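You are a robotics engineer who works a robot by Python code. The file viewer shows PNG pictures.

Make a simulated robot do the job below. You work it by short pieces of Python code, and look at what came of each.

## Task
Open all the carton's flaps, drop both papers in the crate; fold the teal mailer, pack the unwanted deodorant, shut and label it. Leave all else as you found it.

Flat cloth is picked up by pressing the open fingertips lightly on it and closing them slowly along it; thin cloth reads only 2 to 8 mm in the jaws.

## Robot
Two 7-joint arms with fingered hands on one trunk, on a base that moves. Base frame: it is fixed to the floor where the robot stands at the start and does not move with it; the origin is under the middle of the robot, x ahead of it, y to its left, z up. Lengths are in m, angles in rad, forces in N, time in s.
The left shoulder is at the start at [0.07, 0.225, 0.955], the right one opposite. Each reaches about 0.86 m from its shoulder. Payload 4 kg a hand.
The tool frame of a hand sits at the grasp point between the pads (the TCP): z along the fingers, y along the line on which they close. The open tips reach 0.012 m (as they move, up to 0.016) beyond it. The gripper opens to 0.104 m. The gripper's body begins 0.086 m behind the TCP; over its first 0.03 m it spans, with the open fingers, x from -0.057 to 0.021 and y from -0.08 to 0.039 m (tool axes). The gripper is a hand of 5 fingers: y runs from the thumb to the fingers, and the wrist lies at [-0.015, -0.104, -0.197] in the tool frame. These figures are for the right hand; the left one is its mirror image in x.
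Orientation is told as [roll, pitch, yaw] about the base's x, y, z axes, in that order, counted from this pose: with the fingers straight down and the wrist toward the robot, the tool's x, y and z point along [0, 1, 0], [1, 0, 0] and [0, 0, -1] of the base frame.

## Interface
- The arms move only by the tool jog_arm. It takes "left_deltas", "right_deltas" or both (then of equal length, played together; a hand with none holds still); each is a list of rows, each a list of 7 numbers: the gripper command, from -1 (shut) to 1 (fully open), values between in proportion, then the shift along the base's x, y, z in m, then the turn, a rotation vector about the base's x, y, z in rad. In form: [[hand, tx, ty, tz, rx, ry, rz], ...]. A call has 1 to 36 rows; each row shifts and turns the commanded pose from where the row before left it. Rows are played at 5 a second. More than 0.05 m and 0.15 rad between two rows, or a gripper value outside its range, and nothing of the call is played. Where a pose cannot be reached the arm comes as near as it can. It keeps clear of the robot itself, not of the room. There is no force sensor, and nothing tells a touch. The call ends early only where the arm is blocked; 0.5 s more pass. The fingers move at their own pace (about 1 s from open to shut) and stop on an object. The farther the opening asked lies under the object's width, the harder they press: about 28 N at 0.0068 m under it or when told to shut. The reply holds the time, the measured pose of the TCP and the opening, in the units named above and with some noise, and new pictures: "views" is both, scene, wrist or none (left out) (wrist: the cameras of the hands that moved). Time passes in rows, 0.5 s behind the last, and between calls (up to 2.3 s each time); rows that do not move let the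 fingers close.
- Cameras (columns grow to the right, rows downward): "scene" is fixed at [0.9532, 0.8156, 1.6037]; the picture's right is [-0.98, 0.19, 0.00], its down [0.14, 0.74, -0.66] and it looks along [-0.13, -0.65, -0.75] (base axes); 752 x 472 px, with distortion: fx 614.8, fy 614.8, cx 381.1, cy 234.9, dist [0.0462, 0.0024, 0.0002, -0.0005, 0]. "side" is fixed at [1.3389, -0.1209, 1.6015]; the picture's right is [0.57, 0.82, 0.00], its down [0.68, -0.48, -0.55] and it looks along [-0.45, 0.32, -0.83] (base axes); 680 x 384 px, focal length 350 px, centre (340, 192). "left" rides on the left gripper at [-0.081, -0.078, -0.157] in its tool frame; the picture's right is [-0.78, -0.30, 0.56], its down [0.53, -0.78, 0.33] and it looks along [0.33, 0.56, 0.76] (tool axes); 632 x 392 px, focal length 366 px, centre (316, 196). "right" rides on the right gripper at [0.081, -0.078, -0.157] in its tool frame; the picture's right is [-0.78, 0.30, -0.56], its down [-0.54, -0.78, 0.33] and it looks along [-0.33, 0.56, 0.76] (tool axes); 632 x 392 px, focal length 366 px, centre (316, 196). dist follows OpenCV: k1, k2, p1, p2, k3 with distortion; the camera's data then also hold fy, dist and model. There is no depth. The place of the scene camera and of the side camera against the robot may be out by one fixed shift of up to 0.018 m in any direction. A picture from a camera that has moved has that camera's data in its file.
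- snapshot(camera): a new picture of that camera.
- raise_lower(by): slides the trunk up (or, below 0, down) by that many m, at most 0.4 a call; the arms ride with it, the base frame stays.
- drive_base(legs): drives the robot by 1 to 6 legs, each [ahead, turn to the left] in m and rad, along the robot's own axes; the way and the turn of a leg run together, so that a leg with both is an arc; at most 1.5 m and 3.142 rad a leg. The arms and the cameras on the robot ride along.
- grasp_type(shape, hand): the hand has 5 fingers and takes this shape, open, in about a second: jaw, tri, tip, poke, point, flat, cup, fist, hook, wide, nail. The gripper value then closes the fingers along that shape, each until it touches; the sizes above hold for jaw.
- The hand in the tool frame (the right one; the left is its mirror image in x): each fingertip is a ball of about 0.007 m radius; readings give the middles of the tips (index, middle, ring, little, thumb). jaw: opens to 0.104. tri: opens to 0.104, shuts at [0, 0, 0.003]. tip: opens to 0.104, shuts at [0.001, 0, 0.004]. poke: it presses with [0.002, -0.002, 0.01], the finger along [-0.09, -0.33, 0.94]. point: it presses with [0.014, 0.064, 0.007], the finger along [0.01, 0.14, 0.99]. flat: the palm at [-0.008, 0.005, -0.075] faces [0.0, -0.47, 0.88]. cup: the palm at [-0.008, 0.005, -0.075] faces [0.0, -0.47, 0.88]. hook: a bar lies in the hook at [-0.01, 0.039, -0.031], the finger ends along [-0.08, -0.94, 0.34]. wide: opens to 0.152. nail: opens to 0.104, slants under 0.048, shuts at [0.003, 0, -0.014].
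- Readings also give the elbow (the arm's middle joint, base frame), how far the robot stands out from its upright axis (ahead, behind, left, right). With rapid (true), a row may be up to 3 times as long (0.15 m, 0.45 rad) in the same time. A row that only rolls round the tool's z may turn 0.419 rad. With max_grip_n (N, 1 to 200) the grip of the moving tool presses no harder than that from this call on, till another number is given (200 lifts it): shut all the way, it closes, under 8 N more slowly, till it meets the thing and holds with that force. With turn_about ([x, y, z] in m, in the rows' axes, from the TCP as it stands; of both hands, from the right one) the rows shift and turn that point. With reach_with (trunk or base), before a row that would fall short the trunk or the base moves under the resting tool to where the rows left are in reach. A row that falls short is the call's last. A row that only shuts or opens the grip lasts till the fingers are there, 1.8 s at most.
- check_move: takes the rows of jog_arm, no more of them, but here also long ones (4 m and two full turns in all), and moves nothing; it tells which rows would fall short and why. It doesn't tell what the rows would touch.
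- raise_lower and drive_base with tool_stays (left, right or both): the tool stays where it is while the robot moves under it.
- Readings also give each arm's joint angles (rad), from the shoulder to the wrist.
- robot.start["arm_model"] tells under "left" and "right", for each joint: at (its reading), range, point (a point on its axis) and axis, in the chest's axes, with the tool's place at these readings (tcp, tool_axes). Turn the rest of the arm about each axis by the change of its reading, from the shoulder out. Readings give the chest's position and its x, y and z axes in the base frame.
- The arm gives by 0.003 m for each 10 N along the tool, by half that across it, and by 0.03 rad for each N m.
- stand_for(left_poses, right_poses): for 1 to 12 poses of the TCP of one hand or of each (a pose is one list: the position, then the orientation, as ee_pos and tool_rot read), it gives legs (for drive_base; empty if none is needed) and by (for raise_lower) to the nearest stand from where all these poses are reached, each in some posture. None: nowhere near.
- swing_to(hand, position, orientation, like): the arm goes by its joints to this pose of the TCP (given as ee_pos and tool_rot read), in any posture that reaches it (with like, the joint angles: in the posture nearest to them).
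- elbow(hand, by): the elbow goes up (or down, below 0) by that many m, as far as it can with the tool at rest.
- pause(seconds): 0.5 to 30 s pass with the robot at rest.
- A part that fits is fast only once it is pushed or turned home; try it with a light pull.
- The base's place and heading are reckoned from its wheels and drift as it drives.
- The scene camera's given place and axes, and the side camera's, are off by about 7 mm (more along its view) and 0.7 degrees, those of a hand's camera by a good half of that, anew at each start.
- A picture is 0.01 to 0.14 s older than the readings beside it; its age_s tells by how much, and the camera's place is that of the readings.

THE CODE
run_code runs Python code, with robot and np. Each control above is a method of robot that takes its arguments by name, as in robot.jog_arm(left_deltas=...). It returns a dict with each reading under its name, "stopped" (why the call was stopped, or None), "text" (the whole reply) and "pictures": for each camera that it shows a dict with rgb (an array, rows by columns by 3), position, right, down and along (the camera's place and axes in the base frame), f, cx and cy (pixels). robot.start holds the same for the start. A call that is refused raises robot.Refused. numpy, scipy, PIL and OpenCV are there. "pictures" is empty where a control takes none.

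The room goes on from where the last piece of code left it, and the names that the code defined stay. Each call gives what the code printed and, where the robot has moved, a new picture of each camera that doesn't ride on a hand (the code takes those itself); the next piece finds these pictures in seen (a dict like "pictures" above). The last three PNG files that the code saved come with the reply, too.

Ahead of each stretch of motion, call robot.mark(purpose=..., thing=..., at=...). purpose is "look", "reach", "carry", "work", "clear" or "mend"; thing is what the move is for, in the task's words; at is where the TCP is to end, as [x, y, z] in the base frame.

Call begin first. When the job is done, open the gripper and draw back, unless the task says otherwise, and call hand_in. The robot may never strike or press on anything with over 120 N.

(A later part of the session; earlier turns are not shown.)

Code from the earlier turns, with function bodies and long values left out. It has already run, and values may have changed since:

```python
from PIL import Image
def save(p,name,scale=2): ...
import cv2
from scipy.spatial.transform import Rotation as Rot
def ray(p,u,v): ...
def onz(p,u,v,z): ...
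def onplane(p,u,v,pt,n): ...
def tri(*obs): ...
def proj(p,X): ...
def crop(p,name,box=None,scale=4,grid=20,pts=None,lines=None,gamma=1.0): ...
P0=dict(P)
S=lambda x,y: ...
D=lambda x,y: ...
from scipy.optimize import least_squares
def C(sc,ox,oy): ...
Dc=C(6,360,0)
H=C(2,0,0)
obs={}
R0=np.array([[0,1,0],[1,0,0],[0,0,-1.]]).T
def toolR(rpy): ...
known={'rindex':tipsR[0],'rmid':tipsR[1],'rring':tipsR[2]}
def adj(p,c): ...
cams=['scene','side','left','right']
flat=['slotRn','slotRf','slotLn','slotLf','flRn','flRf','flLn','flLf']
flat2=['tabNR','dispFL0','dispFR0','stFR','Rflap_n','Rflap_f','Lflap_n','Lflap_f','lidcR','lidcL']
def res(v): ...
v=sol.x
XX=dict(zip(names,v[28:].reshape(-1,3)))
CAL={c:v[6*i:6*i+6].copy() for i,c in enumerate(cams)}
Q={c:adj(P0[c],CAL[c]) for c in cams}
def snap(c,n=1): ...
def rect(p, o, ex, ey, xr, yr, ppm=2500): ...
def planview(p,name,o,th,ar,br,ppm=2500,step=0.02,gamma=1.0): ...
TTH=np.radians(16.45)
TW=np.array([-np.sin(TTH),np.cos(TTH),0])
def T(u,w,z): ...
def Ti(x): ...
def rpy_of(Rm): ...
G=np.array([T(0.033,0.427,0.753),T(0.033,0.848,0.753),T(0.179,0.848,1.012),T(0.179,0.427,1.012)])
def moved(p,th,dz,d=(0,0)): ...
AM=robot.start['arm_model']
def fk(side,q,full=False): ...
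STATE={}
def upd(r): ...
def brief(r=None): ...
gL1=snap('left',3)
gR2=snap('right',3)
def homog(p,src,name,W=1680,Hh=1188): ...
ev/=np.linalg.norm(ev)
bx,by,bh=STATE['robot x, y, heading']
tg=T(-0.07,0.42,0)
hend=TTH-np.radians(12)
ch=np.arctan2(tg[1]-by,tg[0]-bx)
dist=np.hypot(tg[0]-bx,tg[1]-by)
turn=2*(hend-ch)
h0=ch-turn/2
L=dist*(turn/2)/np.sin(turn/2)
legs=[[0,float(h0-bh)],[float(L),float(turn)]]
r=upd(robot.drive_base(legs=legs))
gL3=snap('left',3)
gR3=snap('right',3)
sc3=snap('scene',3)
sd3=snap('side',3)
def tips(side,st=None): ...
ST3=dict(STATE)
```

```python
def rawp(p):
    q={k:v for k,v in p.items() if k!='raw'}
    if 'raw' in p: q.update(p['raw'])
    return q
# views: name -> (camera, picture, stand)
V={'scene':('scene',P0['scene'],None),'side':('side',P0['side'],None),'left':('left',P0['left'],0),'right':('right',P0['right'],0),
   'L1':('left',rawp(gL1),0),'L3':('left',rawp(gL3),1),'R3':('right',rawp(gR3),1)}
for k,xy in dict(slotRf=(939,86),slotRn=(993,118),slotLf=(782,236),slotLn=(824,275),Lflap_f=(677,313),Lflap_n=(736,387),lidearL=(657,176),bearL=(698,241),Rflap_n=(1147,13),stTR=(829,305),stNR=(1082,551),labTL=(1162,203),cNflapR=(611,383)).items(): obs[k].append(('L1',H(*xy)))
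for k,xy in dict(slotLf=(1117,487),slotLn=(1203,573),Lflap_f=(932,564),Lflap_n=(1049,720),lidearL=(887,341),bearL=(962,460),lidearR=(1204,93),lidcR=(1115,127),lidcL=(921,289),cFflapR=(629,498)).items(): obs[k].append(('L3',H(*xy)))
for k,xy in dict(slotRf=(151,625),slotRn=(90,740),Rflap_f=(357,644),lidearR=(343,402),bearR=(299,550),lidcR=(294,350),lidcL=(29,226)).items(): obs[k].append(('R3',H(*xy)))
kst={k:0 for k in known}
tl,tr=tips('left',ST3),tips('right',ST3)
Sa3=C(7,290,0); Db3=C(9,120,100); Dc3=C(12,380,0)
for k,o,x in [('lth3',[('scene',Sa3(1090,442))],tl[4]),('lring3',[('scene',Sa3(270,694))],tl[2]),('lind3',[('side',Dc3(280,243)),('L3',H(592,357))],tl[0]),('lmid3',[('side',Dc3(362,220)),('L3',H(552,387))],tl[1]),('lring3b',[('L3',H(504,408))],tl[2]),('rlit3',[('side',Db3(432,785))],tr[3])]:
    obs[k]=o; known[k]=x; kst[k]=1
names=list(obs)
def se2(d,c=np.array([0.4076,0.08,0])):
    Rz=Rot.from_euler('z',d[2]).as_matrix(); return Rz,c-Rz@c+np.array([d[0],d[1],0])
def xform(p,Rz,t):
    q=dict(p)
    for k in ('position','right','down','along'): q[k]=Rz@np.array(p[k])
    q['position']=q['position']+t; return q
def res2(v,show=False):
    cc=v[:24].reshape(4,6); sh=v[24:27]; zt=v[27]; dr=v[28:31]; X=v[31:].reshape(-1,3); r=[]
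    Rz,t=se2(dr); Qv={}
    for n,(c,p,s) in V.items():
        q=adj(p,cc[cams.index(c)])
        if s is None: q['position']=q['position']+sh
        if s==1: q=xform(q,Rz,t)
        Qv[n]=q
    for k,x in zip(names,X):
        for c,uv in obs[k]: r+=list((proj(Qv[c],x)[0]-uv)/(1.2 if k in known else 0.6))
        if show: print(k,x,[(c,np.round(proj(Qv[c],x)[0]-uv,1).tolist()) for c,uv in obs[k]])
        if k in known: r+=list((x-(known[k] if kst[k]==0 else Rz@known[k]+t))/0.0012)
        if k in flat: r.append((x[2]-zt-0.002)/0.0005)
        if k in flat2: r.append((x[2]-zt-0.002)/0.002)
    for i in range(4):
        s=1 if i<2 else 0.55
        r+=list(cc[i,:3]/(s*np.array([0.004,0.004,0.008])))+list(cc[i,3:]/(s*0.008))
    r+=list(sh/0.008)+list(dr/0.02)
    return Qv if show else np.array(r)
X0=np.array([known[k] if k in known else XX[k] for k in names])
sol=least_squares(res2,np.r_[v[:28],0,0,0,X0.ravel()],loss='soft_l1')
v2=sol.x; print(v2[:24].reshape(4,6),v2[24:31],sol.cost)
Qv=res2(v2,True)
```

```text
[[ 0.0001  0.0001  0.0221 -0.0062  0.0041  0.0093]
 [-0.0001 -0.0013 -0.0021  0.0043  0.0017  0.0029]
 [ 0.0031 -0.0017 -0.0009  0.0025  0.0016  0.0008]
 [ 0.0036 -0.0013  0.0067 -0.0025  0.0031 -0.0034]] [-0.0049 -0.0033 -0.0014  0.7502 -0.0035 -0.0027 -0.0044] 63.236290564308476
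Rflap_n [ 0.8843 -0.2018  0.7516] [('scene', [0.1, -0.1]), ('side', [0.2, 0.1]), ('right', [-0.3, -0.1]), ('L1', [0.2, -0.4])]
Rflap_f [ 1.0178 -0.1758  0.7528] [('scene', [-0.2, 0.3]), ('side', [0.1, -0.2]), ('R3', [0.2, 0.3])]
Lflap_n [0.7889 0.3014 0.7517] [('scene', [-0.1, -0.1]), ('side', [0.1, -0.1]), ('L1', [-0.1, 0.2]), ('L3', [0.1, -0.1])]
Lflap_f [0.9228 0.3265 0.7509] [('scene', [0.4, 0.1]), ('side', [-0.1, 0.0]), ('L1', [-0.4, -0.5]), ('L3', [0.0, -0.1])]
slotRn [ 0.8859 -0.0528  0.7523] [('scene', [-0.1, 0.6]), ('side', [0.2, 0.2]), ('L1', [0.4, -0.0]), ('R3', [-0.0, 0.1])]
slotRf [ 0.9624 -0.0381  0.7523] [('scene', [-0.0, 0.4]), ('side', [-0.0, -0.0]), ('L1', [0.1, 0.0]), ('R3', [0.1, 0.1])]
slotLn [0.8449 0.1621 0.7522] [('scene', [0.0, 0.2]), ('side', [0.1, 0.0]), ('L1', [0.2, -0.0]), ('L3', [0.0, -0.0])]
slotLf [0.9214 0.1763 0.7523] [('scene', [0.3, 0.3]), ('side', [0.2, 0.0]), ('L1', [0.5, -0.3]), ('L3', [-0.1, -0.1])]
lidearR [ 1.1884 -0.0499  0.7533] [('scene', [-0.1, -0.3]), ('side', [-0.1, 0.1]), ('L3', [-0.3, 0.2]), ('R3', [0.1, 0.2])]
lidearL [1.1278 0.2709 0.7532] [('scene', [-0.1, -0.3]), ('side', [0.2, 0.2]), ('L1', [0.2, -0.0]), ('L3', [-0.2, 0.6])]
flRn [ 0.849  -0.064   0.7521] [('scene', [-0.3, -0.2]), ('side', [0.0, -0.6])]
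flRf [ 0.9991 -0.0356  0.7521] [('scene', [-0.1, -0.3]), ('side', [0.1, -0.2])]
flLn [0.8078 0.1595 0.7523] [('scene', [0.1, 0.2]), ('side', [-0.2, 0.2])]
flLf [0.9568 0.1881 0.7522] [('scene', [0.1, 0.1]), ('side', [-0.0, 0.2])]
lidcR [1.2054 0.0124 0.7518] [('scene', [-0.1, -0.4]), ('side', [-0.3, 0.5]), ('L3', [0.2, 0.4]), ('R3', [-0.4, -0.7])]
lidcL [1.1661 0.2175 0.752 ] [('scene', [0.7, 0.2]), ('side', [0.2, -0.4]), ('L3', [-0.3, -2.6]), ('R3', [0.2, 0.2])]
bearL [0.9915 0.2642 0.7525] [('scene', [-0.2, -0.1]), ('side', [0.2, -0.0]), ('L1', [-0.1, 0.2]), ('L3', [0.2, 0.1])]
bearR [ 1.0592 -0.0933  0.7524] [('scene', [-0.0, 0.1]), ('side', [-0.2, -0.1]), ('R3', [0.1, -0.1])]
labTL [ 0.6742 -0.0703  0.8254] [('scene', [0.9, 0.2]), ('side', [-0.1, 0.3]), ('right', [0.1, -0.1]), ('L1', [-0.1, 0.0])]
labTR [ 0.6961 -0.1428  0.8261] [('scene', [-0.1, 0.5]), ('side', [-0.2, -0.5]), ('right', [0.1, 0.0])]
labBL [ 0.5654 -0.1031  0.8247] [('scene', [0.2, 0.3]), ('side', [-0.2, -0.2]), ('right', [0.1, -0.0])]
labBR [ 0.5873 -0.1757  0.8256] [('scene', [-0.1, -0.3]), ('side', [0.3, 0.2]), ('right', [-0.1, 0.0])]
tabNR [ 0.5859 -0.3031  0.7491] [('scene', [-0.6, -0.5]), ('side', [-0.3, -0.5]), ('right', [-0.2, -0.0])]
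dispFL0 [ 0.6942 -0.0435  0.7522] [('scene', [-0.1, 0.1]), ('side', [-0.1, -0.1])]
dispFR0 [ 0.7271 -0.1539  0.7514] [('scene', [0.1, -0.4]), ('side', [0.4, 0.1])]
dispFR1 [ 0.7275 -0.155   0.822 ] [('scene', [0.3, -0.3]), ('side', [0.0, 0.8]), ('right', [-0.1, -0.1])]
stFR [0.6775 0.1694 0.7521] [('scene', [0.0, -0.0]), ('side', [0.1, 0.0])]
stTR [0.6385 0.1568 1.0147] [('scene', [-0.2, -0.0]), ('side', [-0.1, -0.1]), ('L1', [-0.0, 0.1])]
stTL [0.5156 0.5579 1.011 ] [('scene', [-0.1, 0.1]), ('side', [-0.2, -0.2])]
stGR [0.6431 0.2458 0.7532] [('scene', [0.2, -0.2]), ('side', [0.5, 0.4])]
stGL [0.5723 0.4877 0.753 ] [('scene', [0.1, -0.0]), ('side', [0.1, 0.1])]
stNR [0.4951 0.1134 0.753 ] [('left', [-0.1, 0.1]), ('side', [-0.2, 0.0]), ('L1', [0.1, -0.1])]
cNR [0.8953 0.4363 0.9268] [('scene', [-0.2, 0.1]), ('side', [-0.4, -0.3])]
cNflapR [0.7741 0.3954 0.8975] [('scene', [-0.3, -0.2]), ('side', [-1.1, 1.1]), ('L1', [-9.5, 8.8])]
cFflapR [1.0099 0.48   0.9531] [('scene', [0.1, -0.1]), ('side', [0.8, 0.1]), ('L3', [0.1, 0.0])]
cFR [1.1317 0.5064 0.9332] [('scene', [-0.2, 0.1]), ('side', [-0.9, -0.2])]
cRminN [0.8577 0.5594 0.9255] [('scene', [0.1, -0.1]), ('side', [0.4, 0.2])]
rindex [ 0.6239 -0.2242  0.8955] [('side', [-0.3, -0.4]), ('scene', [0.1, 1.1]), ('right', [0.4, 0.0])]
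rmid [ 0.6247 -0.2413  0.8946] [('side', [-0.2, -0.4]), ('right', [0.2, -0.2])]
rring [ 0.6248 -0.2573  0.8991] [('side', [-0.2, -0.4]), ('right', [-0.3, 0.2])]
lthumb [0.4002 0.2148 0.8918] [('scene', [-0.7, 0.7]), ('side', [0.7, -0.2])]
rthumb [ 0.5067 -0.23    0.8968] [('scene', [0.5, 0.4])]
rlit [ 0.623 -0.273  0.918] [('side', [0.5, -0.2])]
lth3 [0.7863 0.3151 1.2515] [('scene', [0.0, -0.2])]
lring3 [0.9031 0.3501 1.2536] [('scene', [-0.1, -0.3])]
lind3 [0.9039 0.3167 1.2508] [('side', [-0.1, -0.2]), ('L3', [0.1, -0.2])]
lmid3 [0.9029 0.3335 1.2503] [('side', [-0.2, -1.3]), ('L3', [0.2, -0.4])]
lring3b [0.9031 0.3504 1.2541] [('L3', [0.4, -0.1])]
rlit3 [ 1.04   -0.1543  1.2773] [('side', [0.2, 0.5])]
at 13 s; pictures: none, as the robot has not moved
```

```python
from scipy.spatial.transform import Slerp
from scipy.ndimage import gaussian_filter1d
Rz_,t_=se2(v2[28:31]); Ri_=Rz_.T; ti_=-Ri_@t_
XW={k:Ri_@x+ti_ for k,x in zip(names,v2[31:].reshape(-1,3))}
FIX={c:xform(Qv[c],Ri_,ti_) for c in ('scene','side')}
CAL['left']=v2[12:18].copy(); CAL['right']=v2[18:24].copy()
def snap(c,n=1):
    ps=[robot.snapshot(camera=c)['pictures'][c] for _ in range(n)]
    p=dict(ps[-1]); p['rgb']=np.mean([q['rgb'].astype(float) for q in ps],0).round().astype(np.uint8)
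    if c in FIX:
        for k in ('position','right','down','along'): p[k]=FIX[c][k]
        return p
    for k in ('position','right','down','along'): p[k]=np.mean([q[k] for q in ps],0)
    p['raw']={k:np.array(p[k]) for k in ('position','right','down','along')}
    return adj(p,CAL[c])
TO=XW['tabNR']*[1,1,0]; TTH=np.radians(16.45)-v2[30]
TU=np.array([np.cos(TTH),np.sin(TTH),0]); TW=np.array([-np.sin(TTH),np.cos(TTH),0])
ZT=0.750
BO=np.mean([XW[k] for k in ('slotRn','slotRf','slotLn','slotLf')],0)
dv=XW['Lflap_n']+XW['Lflap_f']-XW['Rflap_n']-XW['Rflap_f']; BTH=np.arctan2(-dv[0],dv[1]); print(BO,np.degrees(BTH))
for k in ('cNR','cNflapR','cFflapR','cFR','cRminN','stTR','stTL'): print(k,Ti(XW[k]))
rad=np.radians; deg=np.degrees
def Rx(a): return Rot.from_euler('x',a,degrees=True).as_matrix()
def Ry(a): return Rot.from_euler('y',a,degrees=True).as_matrix()
def Rz(a): return Rot.from_euler('z',a,degrees=True).as_matrix()
def RT(yaw=0,pitch=0,roll=0): return Rz(deg(TTH)+yaw)@Ry(pitch)@Rx(roll)@R0
CMD={}
def sync(side,g=None):
    CMD[side]=[np.array(STATE[side+'_ee_pos'],float),toolR(STATE[side+'_tool_rot']),CMD[side][2] if g is None else g]
sync('left',1.0); sync('right',1.0)
def W(X,R,g=None,pt=(0,0,0),v=0.04,w=0.12,hold=0): return dict(X=np.array(X,float),R=R,g=g,pt=np.array(pt,float),v=v,w=w,hold=hold)
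def dense(side,wps,start=None):
    p,R,g=start or CMD[side]; ts=[0];Ps=[p];Rs=[R];Gs=[g]
    for wp in wps:
        X0=p+R@wp['pt']; g1=g if wp['g'] is None else wp['g']
        rv=Rot.from_matrix(wp['R']@R.T).as_rotvec(); p1=wp['X']-wp['R']@wp['pt']
        dt=max(np.linalg.norm(wp['X']-X0)/wp['v'],np.linalg.norm(p1-p)/0.044,np.linalg.norm(rv)/wp['w'],wp['hold'],1e-3)
        n=max(2,int(dt*10)); t0=ts[-1]
        for s in np.linspace(0,1,n+1)[1:]:
            Rk=Rot.from_rotvec(rv*s).as_matrix()@R
            ts.append(t0+dt*s);Ps.append(X0+(wp['X']-X0)*s-Rk@wp['pt']);Rs.append(Rk);Gs.append(g+(g1-g)*s)
        p,R,g=p1,wp['R'],g1
    return np.array(ts),np.array(Ps),Rs,np.array(Gs)
def plan(side,wps,smooth=0.6,n=None,start=None):
    ts,Ps,Rs,Gs=dense(side,wps,start)
    pad=2*smooth; Tt=ts[-1]+2*pad; N=n or int(np.ceil(Tt-1e-6)); k=10
    tt=np.linspace(-pad,ts[-1]+pad,N*k+1); tc=np.clip(tt,0,ts[-1])
    Pd=np.stack([np.interp(tc,ts,Ps[:,i]) for i in range(3)],1); Gd=np.interp(tc,ts,Gs)
    qd=Slerp(ts,Rot.from_matrix(np.array(Rs)))(tc).as_quat()
    for i in range(1,len(qd)):
        if qd[i]@qd[i-1]<0: qd[i]*=-1
    if smooth>0:
        sg=smooth/(tt[1]-tt[0]); Pd=gaussian_filter1d(Pd,sg,axis=0,mode='nearest',truncate=2); qd=gaussian_filter1d(qd,sg,axis=0,mode='nearest',truncate=2)
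    out=[(Pd[i*k],Rot.from_quat(qd[i*k]).as_matrix(),float(Gd[i*k])) for i in range(1,N+1)]
    out[-1]=(Ps[-1],Rs[-1],float(Gs[-1])); return out
def rows(side,poses,start=None):
    p,R,g=start or CMD[side]; rr=[]
    for p1,R1,g1 in poses:
        rr.append([float(np.clip(g1,-1,1))]+[float(x) for x in p1-p]+[float(x) for x in Rot.from_matrix(R1@R.T).as_rotvec()]); p,R=p1,R1
    return rr
def chest(): return np.array(STATE['chest position']),np.array(STATE['chest axes']).T
def iksim(side,poses,q=None):
    q=np.array(STATE[side+'_joint angles'] if q is None else q,float); c,A=chest(); lim=np.array(AM[side]['range']); out=[]
    for p,R,g in poses:
        pc=A.T@(p-c); Rc=A.T@R
        for it in range(30):
            tcp,Rt,pts,axs=fk(side,q,True)
            e=np.r_[pc-tcp,0.3*Rot.from_matrix(Rc@Rt.T).as_rotvec()]
            if np.linalg.norm(e)<2e-4: break
            J=np.r_[np.cross(axs,tcp-pts).T,0.3*axs.T]
            dq=J.T@np.linalg.solve(J@J.T+1e-4*np.eye(6),e)
            bad=((q+dq<lim[:,0])|(q+dq>lim[:,1]))
            if bad.any():
                J[:,bad]=0; dq=J.T@np.linalg.solve(J@J.T+1e-4*np.eye(6),e)
            q=np.clip(q+np.clip(dq,-0.2,0.2),lim[:,0],lim[:,1])
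        out.append((q.copy(),c+pts@A.T,np.linalg.norm(e)))
    return out
def check(side,poses,every=4):
    sim=iksim(side,poses)
    for i,(q,pts,e) in enumerate(sim):
        if i%every==0 or i==len(sim)-1: print(i,'tcp',Ti(poses[i][0]).round(3),'elbow',Ti(pts[3]).round(3),'wrist',Ti(pts[5]).round(3),'q',q.round(2),'err %.4f'%e)
    ps=poses if len(poses)<=36 else [poses[int(i)] for i in np.linspace(0,len(poses)-1,36).round()]
    r=robot.check_move(**{side+'_deltas':rows(side,ps)}); print(len(poses),'rows;',r['text'])
def go(left=None,right=None,quiet=False,**kw):
    n=max(len(left or []),len(right or [])); PP={}
    for s,ps in (('left',left),('right',right)):
        if ps: PP[s]=list(ps)+[ps[-1]]*(n-len(ps))
    nch=int(np.ceil(n/36)); cuts=np.linspace(0,n,nch+1).round().astype(int)
    for a,b in zip(cuts[:-1],cuts[1:]):
        r=upd(robot.jog_arm(**{s+'_deltas':rows(s,ps[a:b]) for s,ps in PP.items()},**kw))
        for s,ps in PP.items(): CMD[s]=[ps[b-1][0].copy(),ps[b-1][1].copy(),ps[b-1][2]]
        if r.get('stopped'):
            print(r['text'][:600])
            for s in PP: sync(s)
            break
    for s in PP:
        print(s,'at T',Ti(STATE[s+'_ee_pos']),'err mm',(1000*(np.array(STATE[s+'_ee_pos'])-CMD[s][0])).round(1),'rot err',Rot.from_matrix(toolR(STATE[s+'_tool_rot'])@CMD[s][1].T).as_rotvec().round(3),'gap',STATE[s+'_finger_gap'],'elbow',Ti(STATE[s+'_elbow']).round(3),'q',STATE[s+'_joint angles'])
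    print('t',STATE['time_s'],'chest z',STATE['chest position'][2])
    return r
def mark(purpose,thing,at): robot.mark(purpose=purpose,thing=thing,at=[float(x) for x in at])
mark('reach',"the carton's far flap",T(0.51,0.76,0.96))
upd(robot.grasp_type(shape='flat',hand='left')); print(STATE['left_fingertips'],STATE['left_finger_gap'])
crop(snap('scene'),'a.png',(200,0,560,160),4,pts=tips('left'),gamma=0.6)
crop(snap('left'),'b.png',None,2,pts=tips('left'),gamma=0.7)
```

```text
[0.9072 0.0668 0.7523] 10.975351447219936
cNR [0.5062 0.6215 0.9268]
cNflapR [0.3783 0.6166 0.8975]
cFflapR [0.6284 0.6309 0.9531]
cFR [0.7527 0.6218 0.9332]
cRminN [0.5049 0.7502 0.9255]
stTR [0.1807 0.4261 1.0147]
stTL [0.1764 0.8457 1.011 ]
[[-0.0109, 0.0928, -0.0214], [0.0106, 0.1006, -0.0148], [0.0318, 0.096, -0.0223], [0.0536, 0.0722, -0.0321], [-0.0473, 0.0529, -0.0457]] 0.0959
at 14 s; pictures: scene, side, a.png, b.png
```

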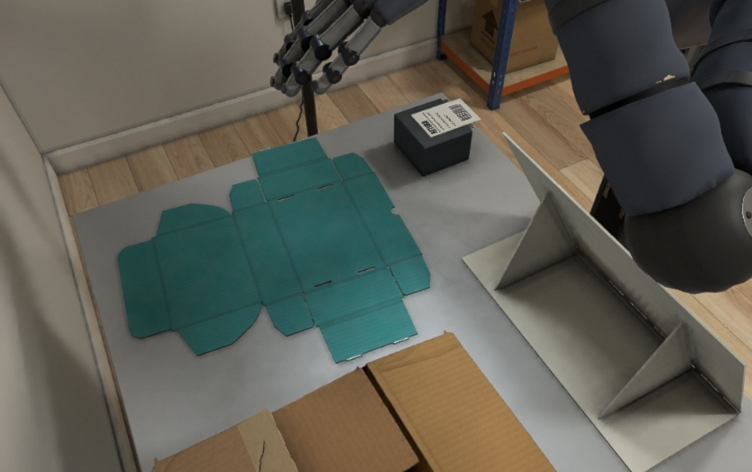

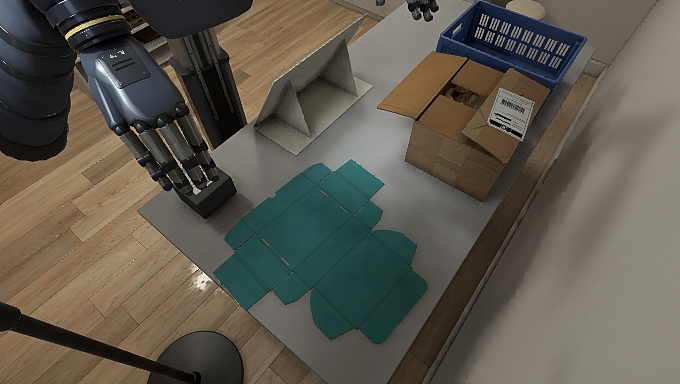

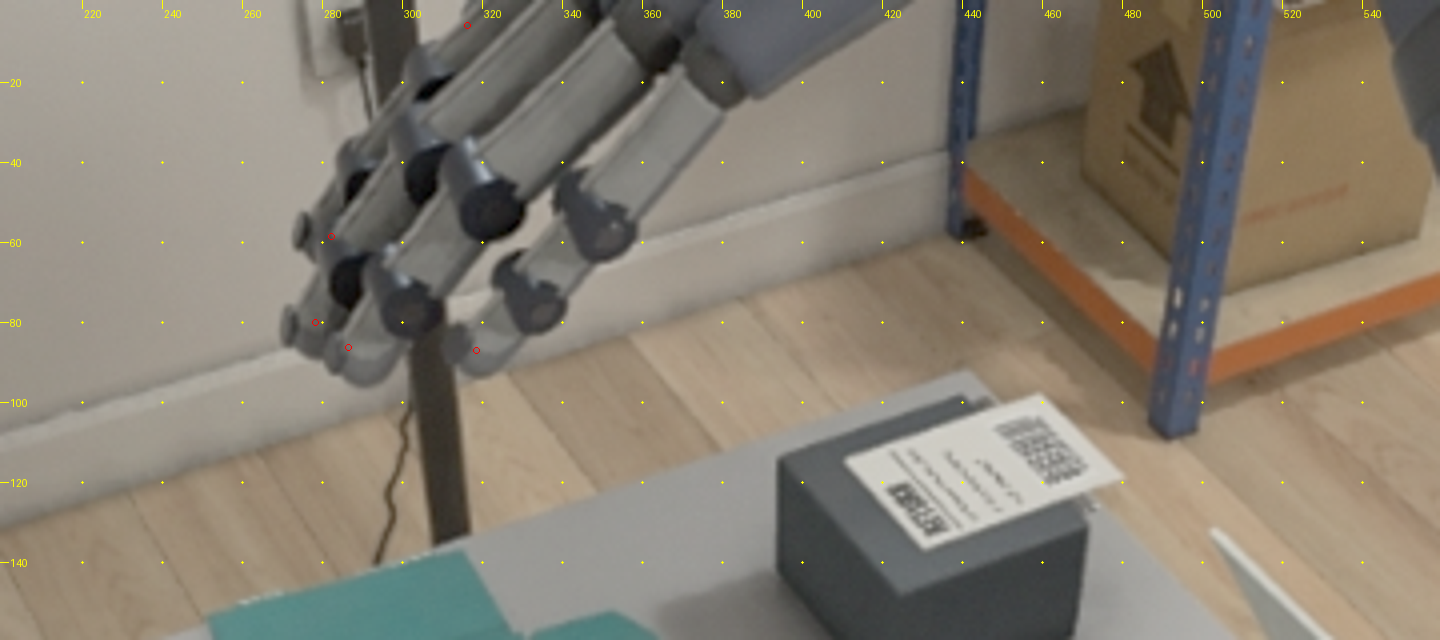

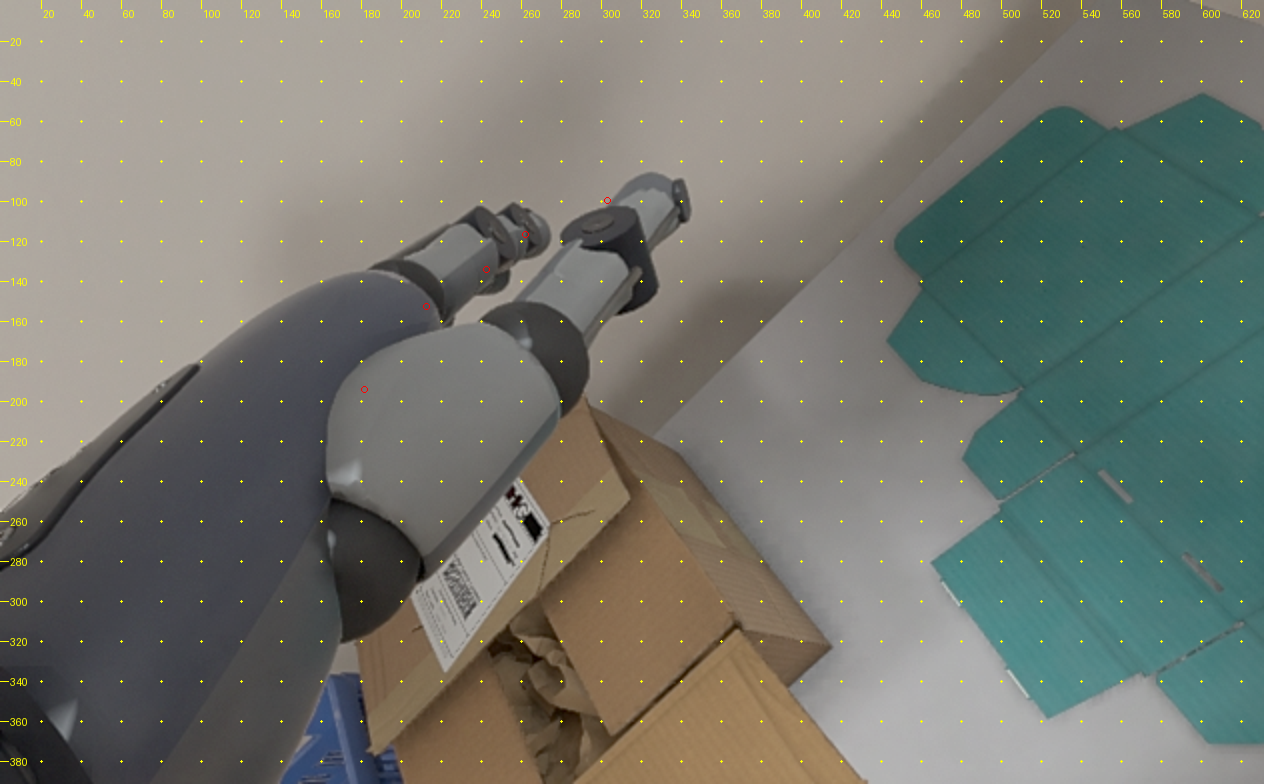

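```python
r=upd(robot.snapshot(camera='left')); print(STATE['left_fingertips'])
pl=snap('left',3); sd=snap('side',2); sc=snap('scene',2)
for n,a,b in [('farflap L',(371,753),(910,410)),('farflap R',(629,498),(612,795)),('Rminor',(610,735),(480,570))]:
    x,e=tri((pl,*H(*a)),(sd,*Dc(*b))); print(n,Ti(x),e)
for n,a,b in [('NLtop',(587,140),(648,352)),('Lminor',(648,260),(548,492)),('nearflapL',(472,165),(440,308)),('FLtop',(742,121),(1138,538)),('crate NR',(425,92),(484,210)),('crate FR',(716,86),(1180,503))]:
    x,e=tri((gR2,*H(*a)),(sd,*Dc(*b))); print(n,Ti(x),e)
mid=np.array(STATE['left_fingertips'][1])
Rf=RT(0,-8)
wps=[W(T(0.575,0.785,0.985),Rf,pt=mid),W(T(0.60,0.785,0.938),Rf,pt=mid,v=0.025),W(T(0.665,0.785,0.937),Rf,pt=mid,v=0.02)]
for a in range(20,171,15):
    wps.append(W(T(0.753-0.088*np.cos(rad(a)),0.785,0.933+0.088*np.sin(rad(a))),Rf,pt=mid,v=0.022))
ps=plan('left',wps); check('left',ps)
crop(pl,'a.png',(170,190,440,392),5,gamma=0.7)
```

```text
[[-0.0109, 0.0928, -0.0214], [0.0106, 0.1006, -0.0148], [0.0318, 0.096, -0.0223], [0.0536, 0.0722, -0.0321], [-0.0473, 0.0529, -0.0457]]
farflap L [0.6215 0.9519 0.9539] [0.0024592032814701246, 0.0024592032814705466]
farflap R [0.627  0.6305 0.9534] [0.00065483430818077, 0.0006548343081806661]
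Rminor [0.5054 0.7495 0.9289] [0.002231451659619149, 0.0022314516596191655]
NLtop [0.4884 0.9609 0.9238] [0.0041036193075016875, 0.004103619307502005]
Lminor [0.5001 0.8303 0.9207] [0.002369833018149529, 0.0023698330181498393]
nearflapL [0.3698 0.9599 0.8979] [0.002213316269585837, 0.002213316269586056]
FLtop [0.7412 0.9759 0.9241] [0.0040913217168613005, 0.004091321716861525]
crate NR [0.3502 1.0313 0.91  ] [0.0018025891092492787, 0.0018025891092491723]
crate FR [0.7475 1.0363 0.9091] [0.0035989646724368706, 0.0035989646724371703]
0 tcp [0.425 0.526 1.25 ] elbow [0.315 0.802 1.248] wrist [0.326 0.564 1.447] q [ 1.21  0.83 -0.61  2.24  1.12 -2.    1.  ] err 0.0001
4 tcp [0.443 0.616 1.143] elbow [0.194 0.908 1.241] wrist [0.332 0.647 1.335] q [ 0.67  1.27 -0.48  2.34  0.96 -1.48  0.94] err 0.0000
8 tcp [0.464 0.715 1.026] elbow [0.134 0.94  1.323] wrist [0.34  0.736 1.211] q [ 0.21  1.62 -0.61  2.18  0.62 -0.79  1.22] err 0.0001
12 tcp [0.496 0.774 0.922] elbow [0.141 0.934 1.261] wrist [0.366 0.789 1.103] q [ 0.14  1.44 -0.73  1.85  0.35 -0.57  1.3 ] err 0.0000
16 tcp [0.565 0.774 0.915] elbow [0.171 0.909 1.208] wrist [0.435 0.789 1.095] q [ 0.38  1.24 -0.78  1.59  0.6  -0.59  0.92] err 0.0000
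20 tcp [0.613 0.774 0.98 ] elbow [0.197 0.899 1.215] wrist [0.482 0.789 1.161] q [ 0.6   1.21 -0.78  1.52  0.82 -0.73  0.67] err 0.0000
24 tcp [0.695 0.774 0.982] elbow [0.259 0.842 1.19 ] wrist [0.564 0.789 1.162] q [ 0.84  0.96 -0.8   1.11  0.92 -0.75  0.34] err 0.0000
28 tcp [0.741 0.774 0.922] elbow [0.309 0.767 1.176] wrist [0.61  0.789 1.103] q [ 0.97  0.69 -0.81  0.57  1.07 -0.58 -0.03] err 0.0001
29 tcp [0.742 0.774 0.92 ] elbow [0.311 0.763 1.176] wrist [0.611 0.789 1.1  ] q [ 0.97  0.68 -0.81  0.55  1.08 -0.57 -0.05] err 0.0001
30 rows; every row is in reach
left fingertips at the last pose, as now bent (base frame): [[1.167, 0.672, 0.953], [1.169, 0.696, 0.948], [1.157, 0.714, 0.955], [1.128, 0.727, 0.961], [1.136, 0.625, 0.971]]
at 14 s; pictures: scene, side, a.png
```

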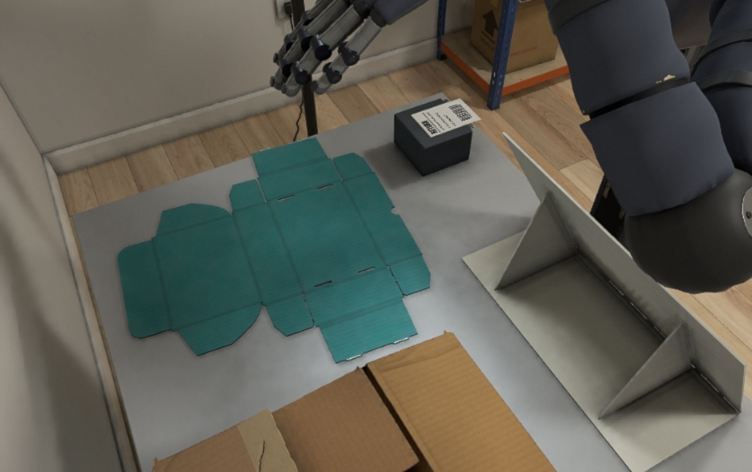

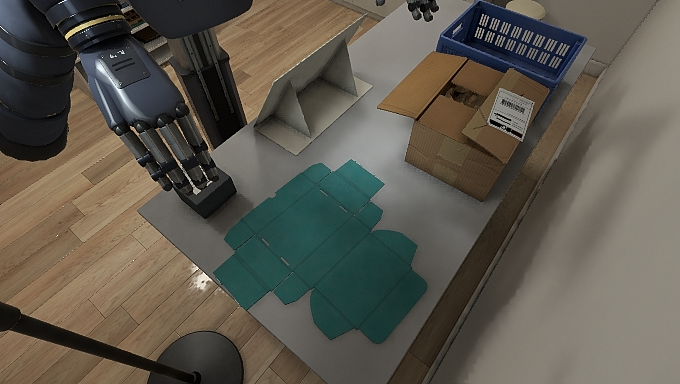

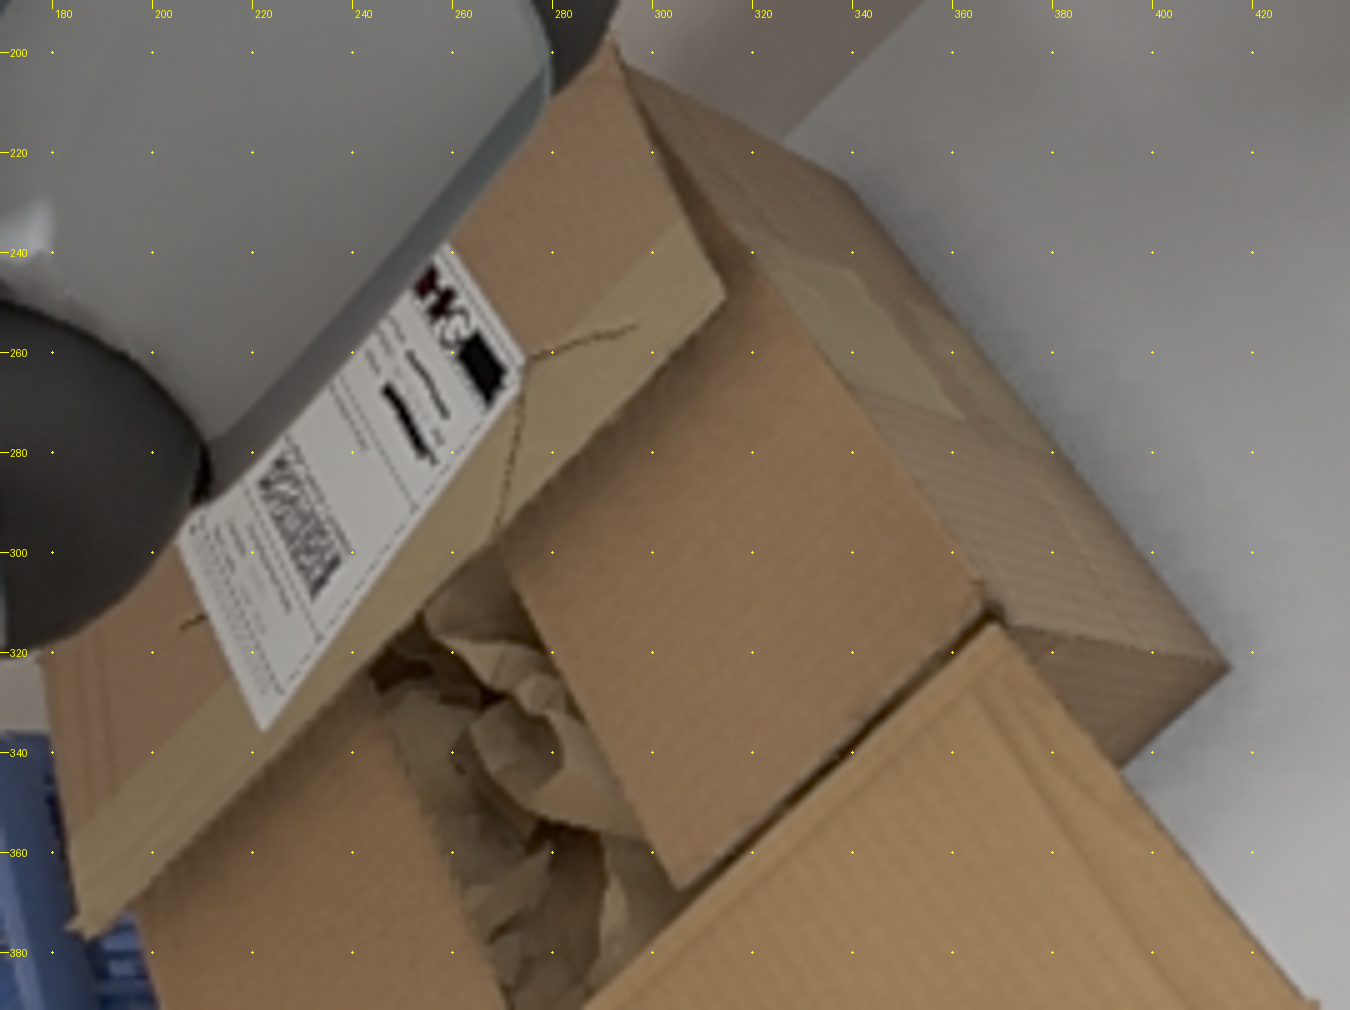

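```python
go(left=plan('left',[W(T(0.575,0.785,0.975),Rf,pt=mid),W(T(0.597,0.785,0.939),Rf,pt=mid,v=0.025)]))
pl=snap('left'); crop(pl,'a.png',None,2,gamma=0.7,pts=[T(0.625,0.785,0.953),T(0.627,0.631,0.953),T(0.505,0.75,0.927),T(0.625,0.75,0.927)])
```

```text
left at T [0.5006 0.775  0.9093] err mm [ 0.9  0.9 -1. ] rot err [ 0.001  0.001 -0.002] gap 0.0959 elbow [0.152 0.933 1.261] q [0.384, 1.442, -1.016, 1.813, 0.297, -0.543, 1.377]
t 17.2 chest z 1.314
at 17 s; pictures: scene, side, a.png
```

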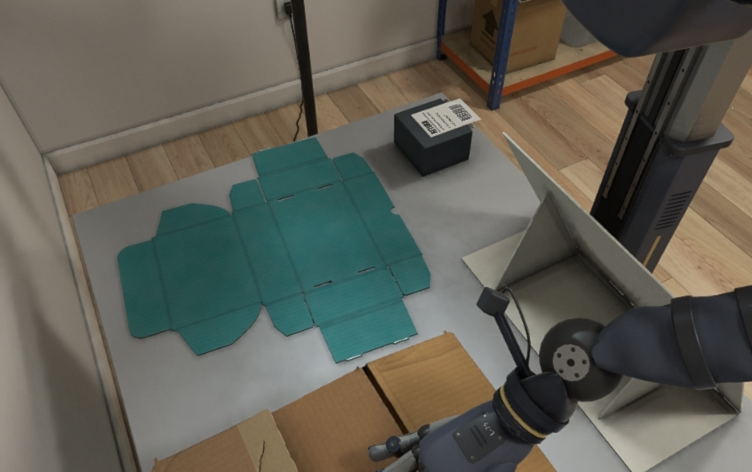

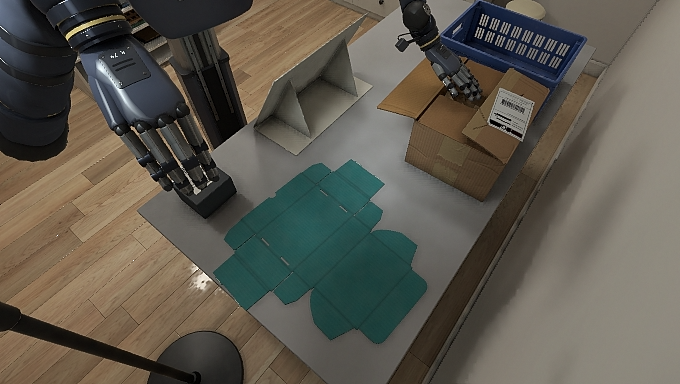

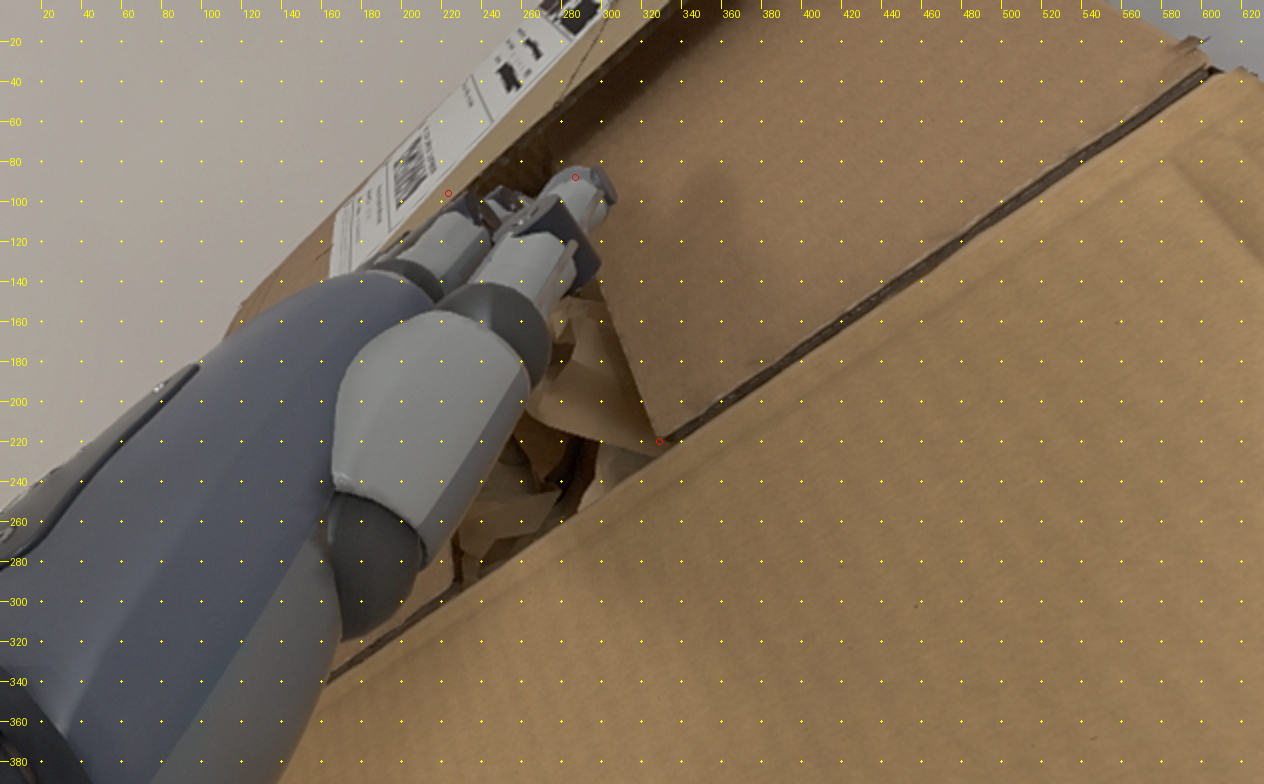

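```python
print(STATE['left_fingertips']); print([Ti(x) for x in tips('left')])
crop(snap('side',2),'a.png',(400,30,550,170),8,gamma=0.7,pts=tips('left'))
```

```text
[[-0.0118, 0.0964, -0.0252], [0.0105, 0.1064, -0.0192], [0.0327, 0.0977, -0.0242], [0.0539, 0.0727, -0.0332], [-0.0395, 0.0572, -0.0475]]
[array([0.5925, 0.763 , 0.9476]), array([0.6033, 0.7853, 0.9431]), array([0.5941, 0.8075, 0.9468]), array([0.5681, 0.8287, 0.9523]), array([0.5505, 0.7354, 0.9642])]
at 17 s; pictures: a.png
```

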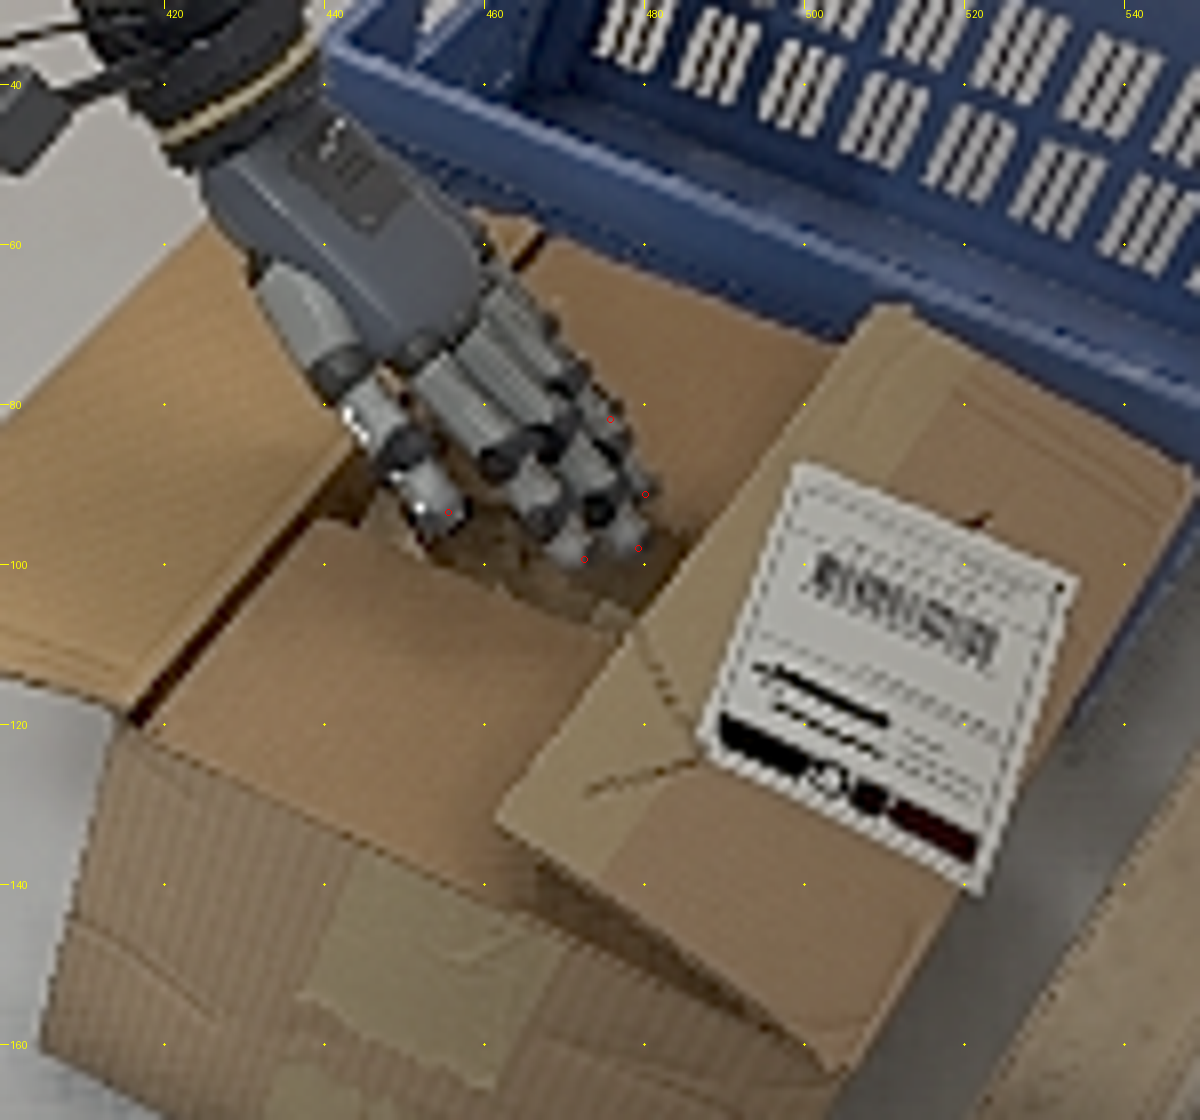

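```python
mid=np.array([0.0105,0.1064,-0.0192])
wps=[W(T(0.615,0.785,0.930),Rf,pt=mid,v=0.015),W(T(0.645,0.785,0.930),Rf,pt=mid,v=0.018),W(T(0.665,0.785,0.945),Rf,pt=mid,v=0.02)]
for a in range(25,176,15):
    wps.append(W(T(0.753-0.088*np.cos(rad(a)),0.785,0.935+0.088*np.sin(rad(a))),Rf,pt=mid,v=0.02))
ps=plan('left',wps,smooth=0.4)
mark('work',"the carton's far flap",ps[-1][0])
go(left=ps)
crop(snap('side',2),'a.png',(380,10,620,220),5,gamma=0.7,pts=tips('left'))
crop(snap('left'),'b.png',None,2,gamma=0.7)
```

```text
left at T [0.7374 0.7759 0.9081] err mm [-0.9  1.2 -0.7] rot err [ 0.004 -0.    -0.001] gap 0.0959 elbow [0.311 0.773 1.178] q [0.988, 0.721, -1.0, 0.569, 1.206, -0.511, -0.005]
t 21.4 chest z 1.3136
at 21 s; pictures: scene, side, a.png, b.png
```

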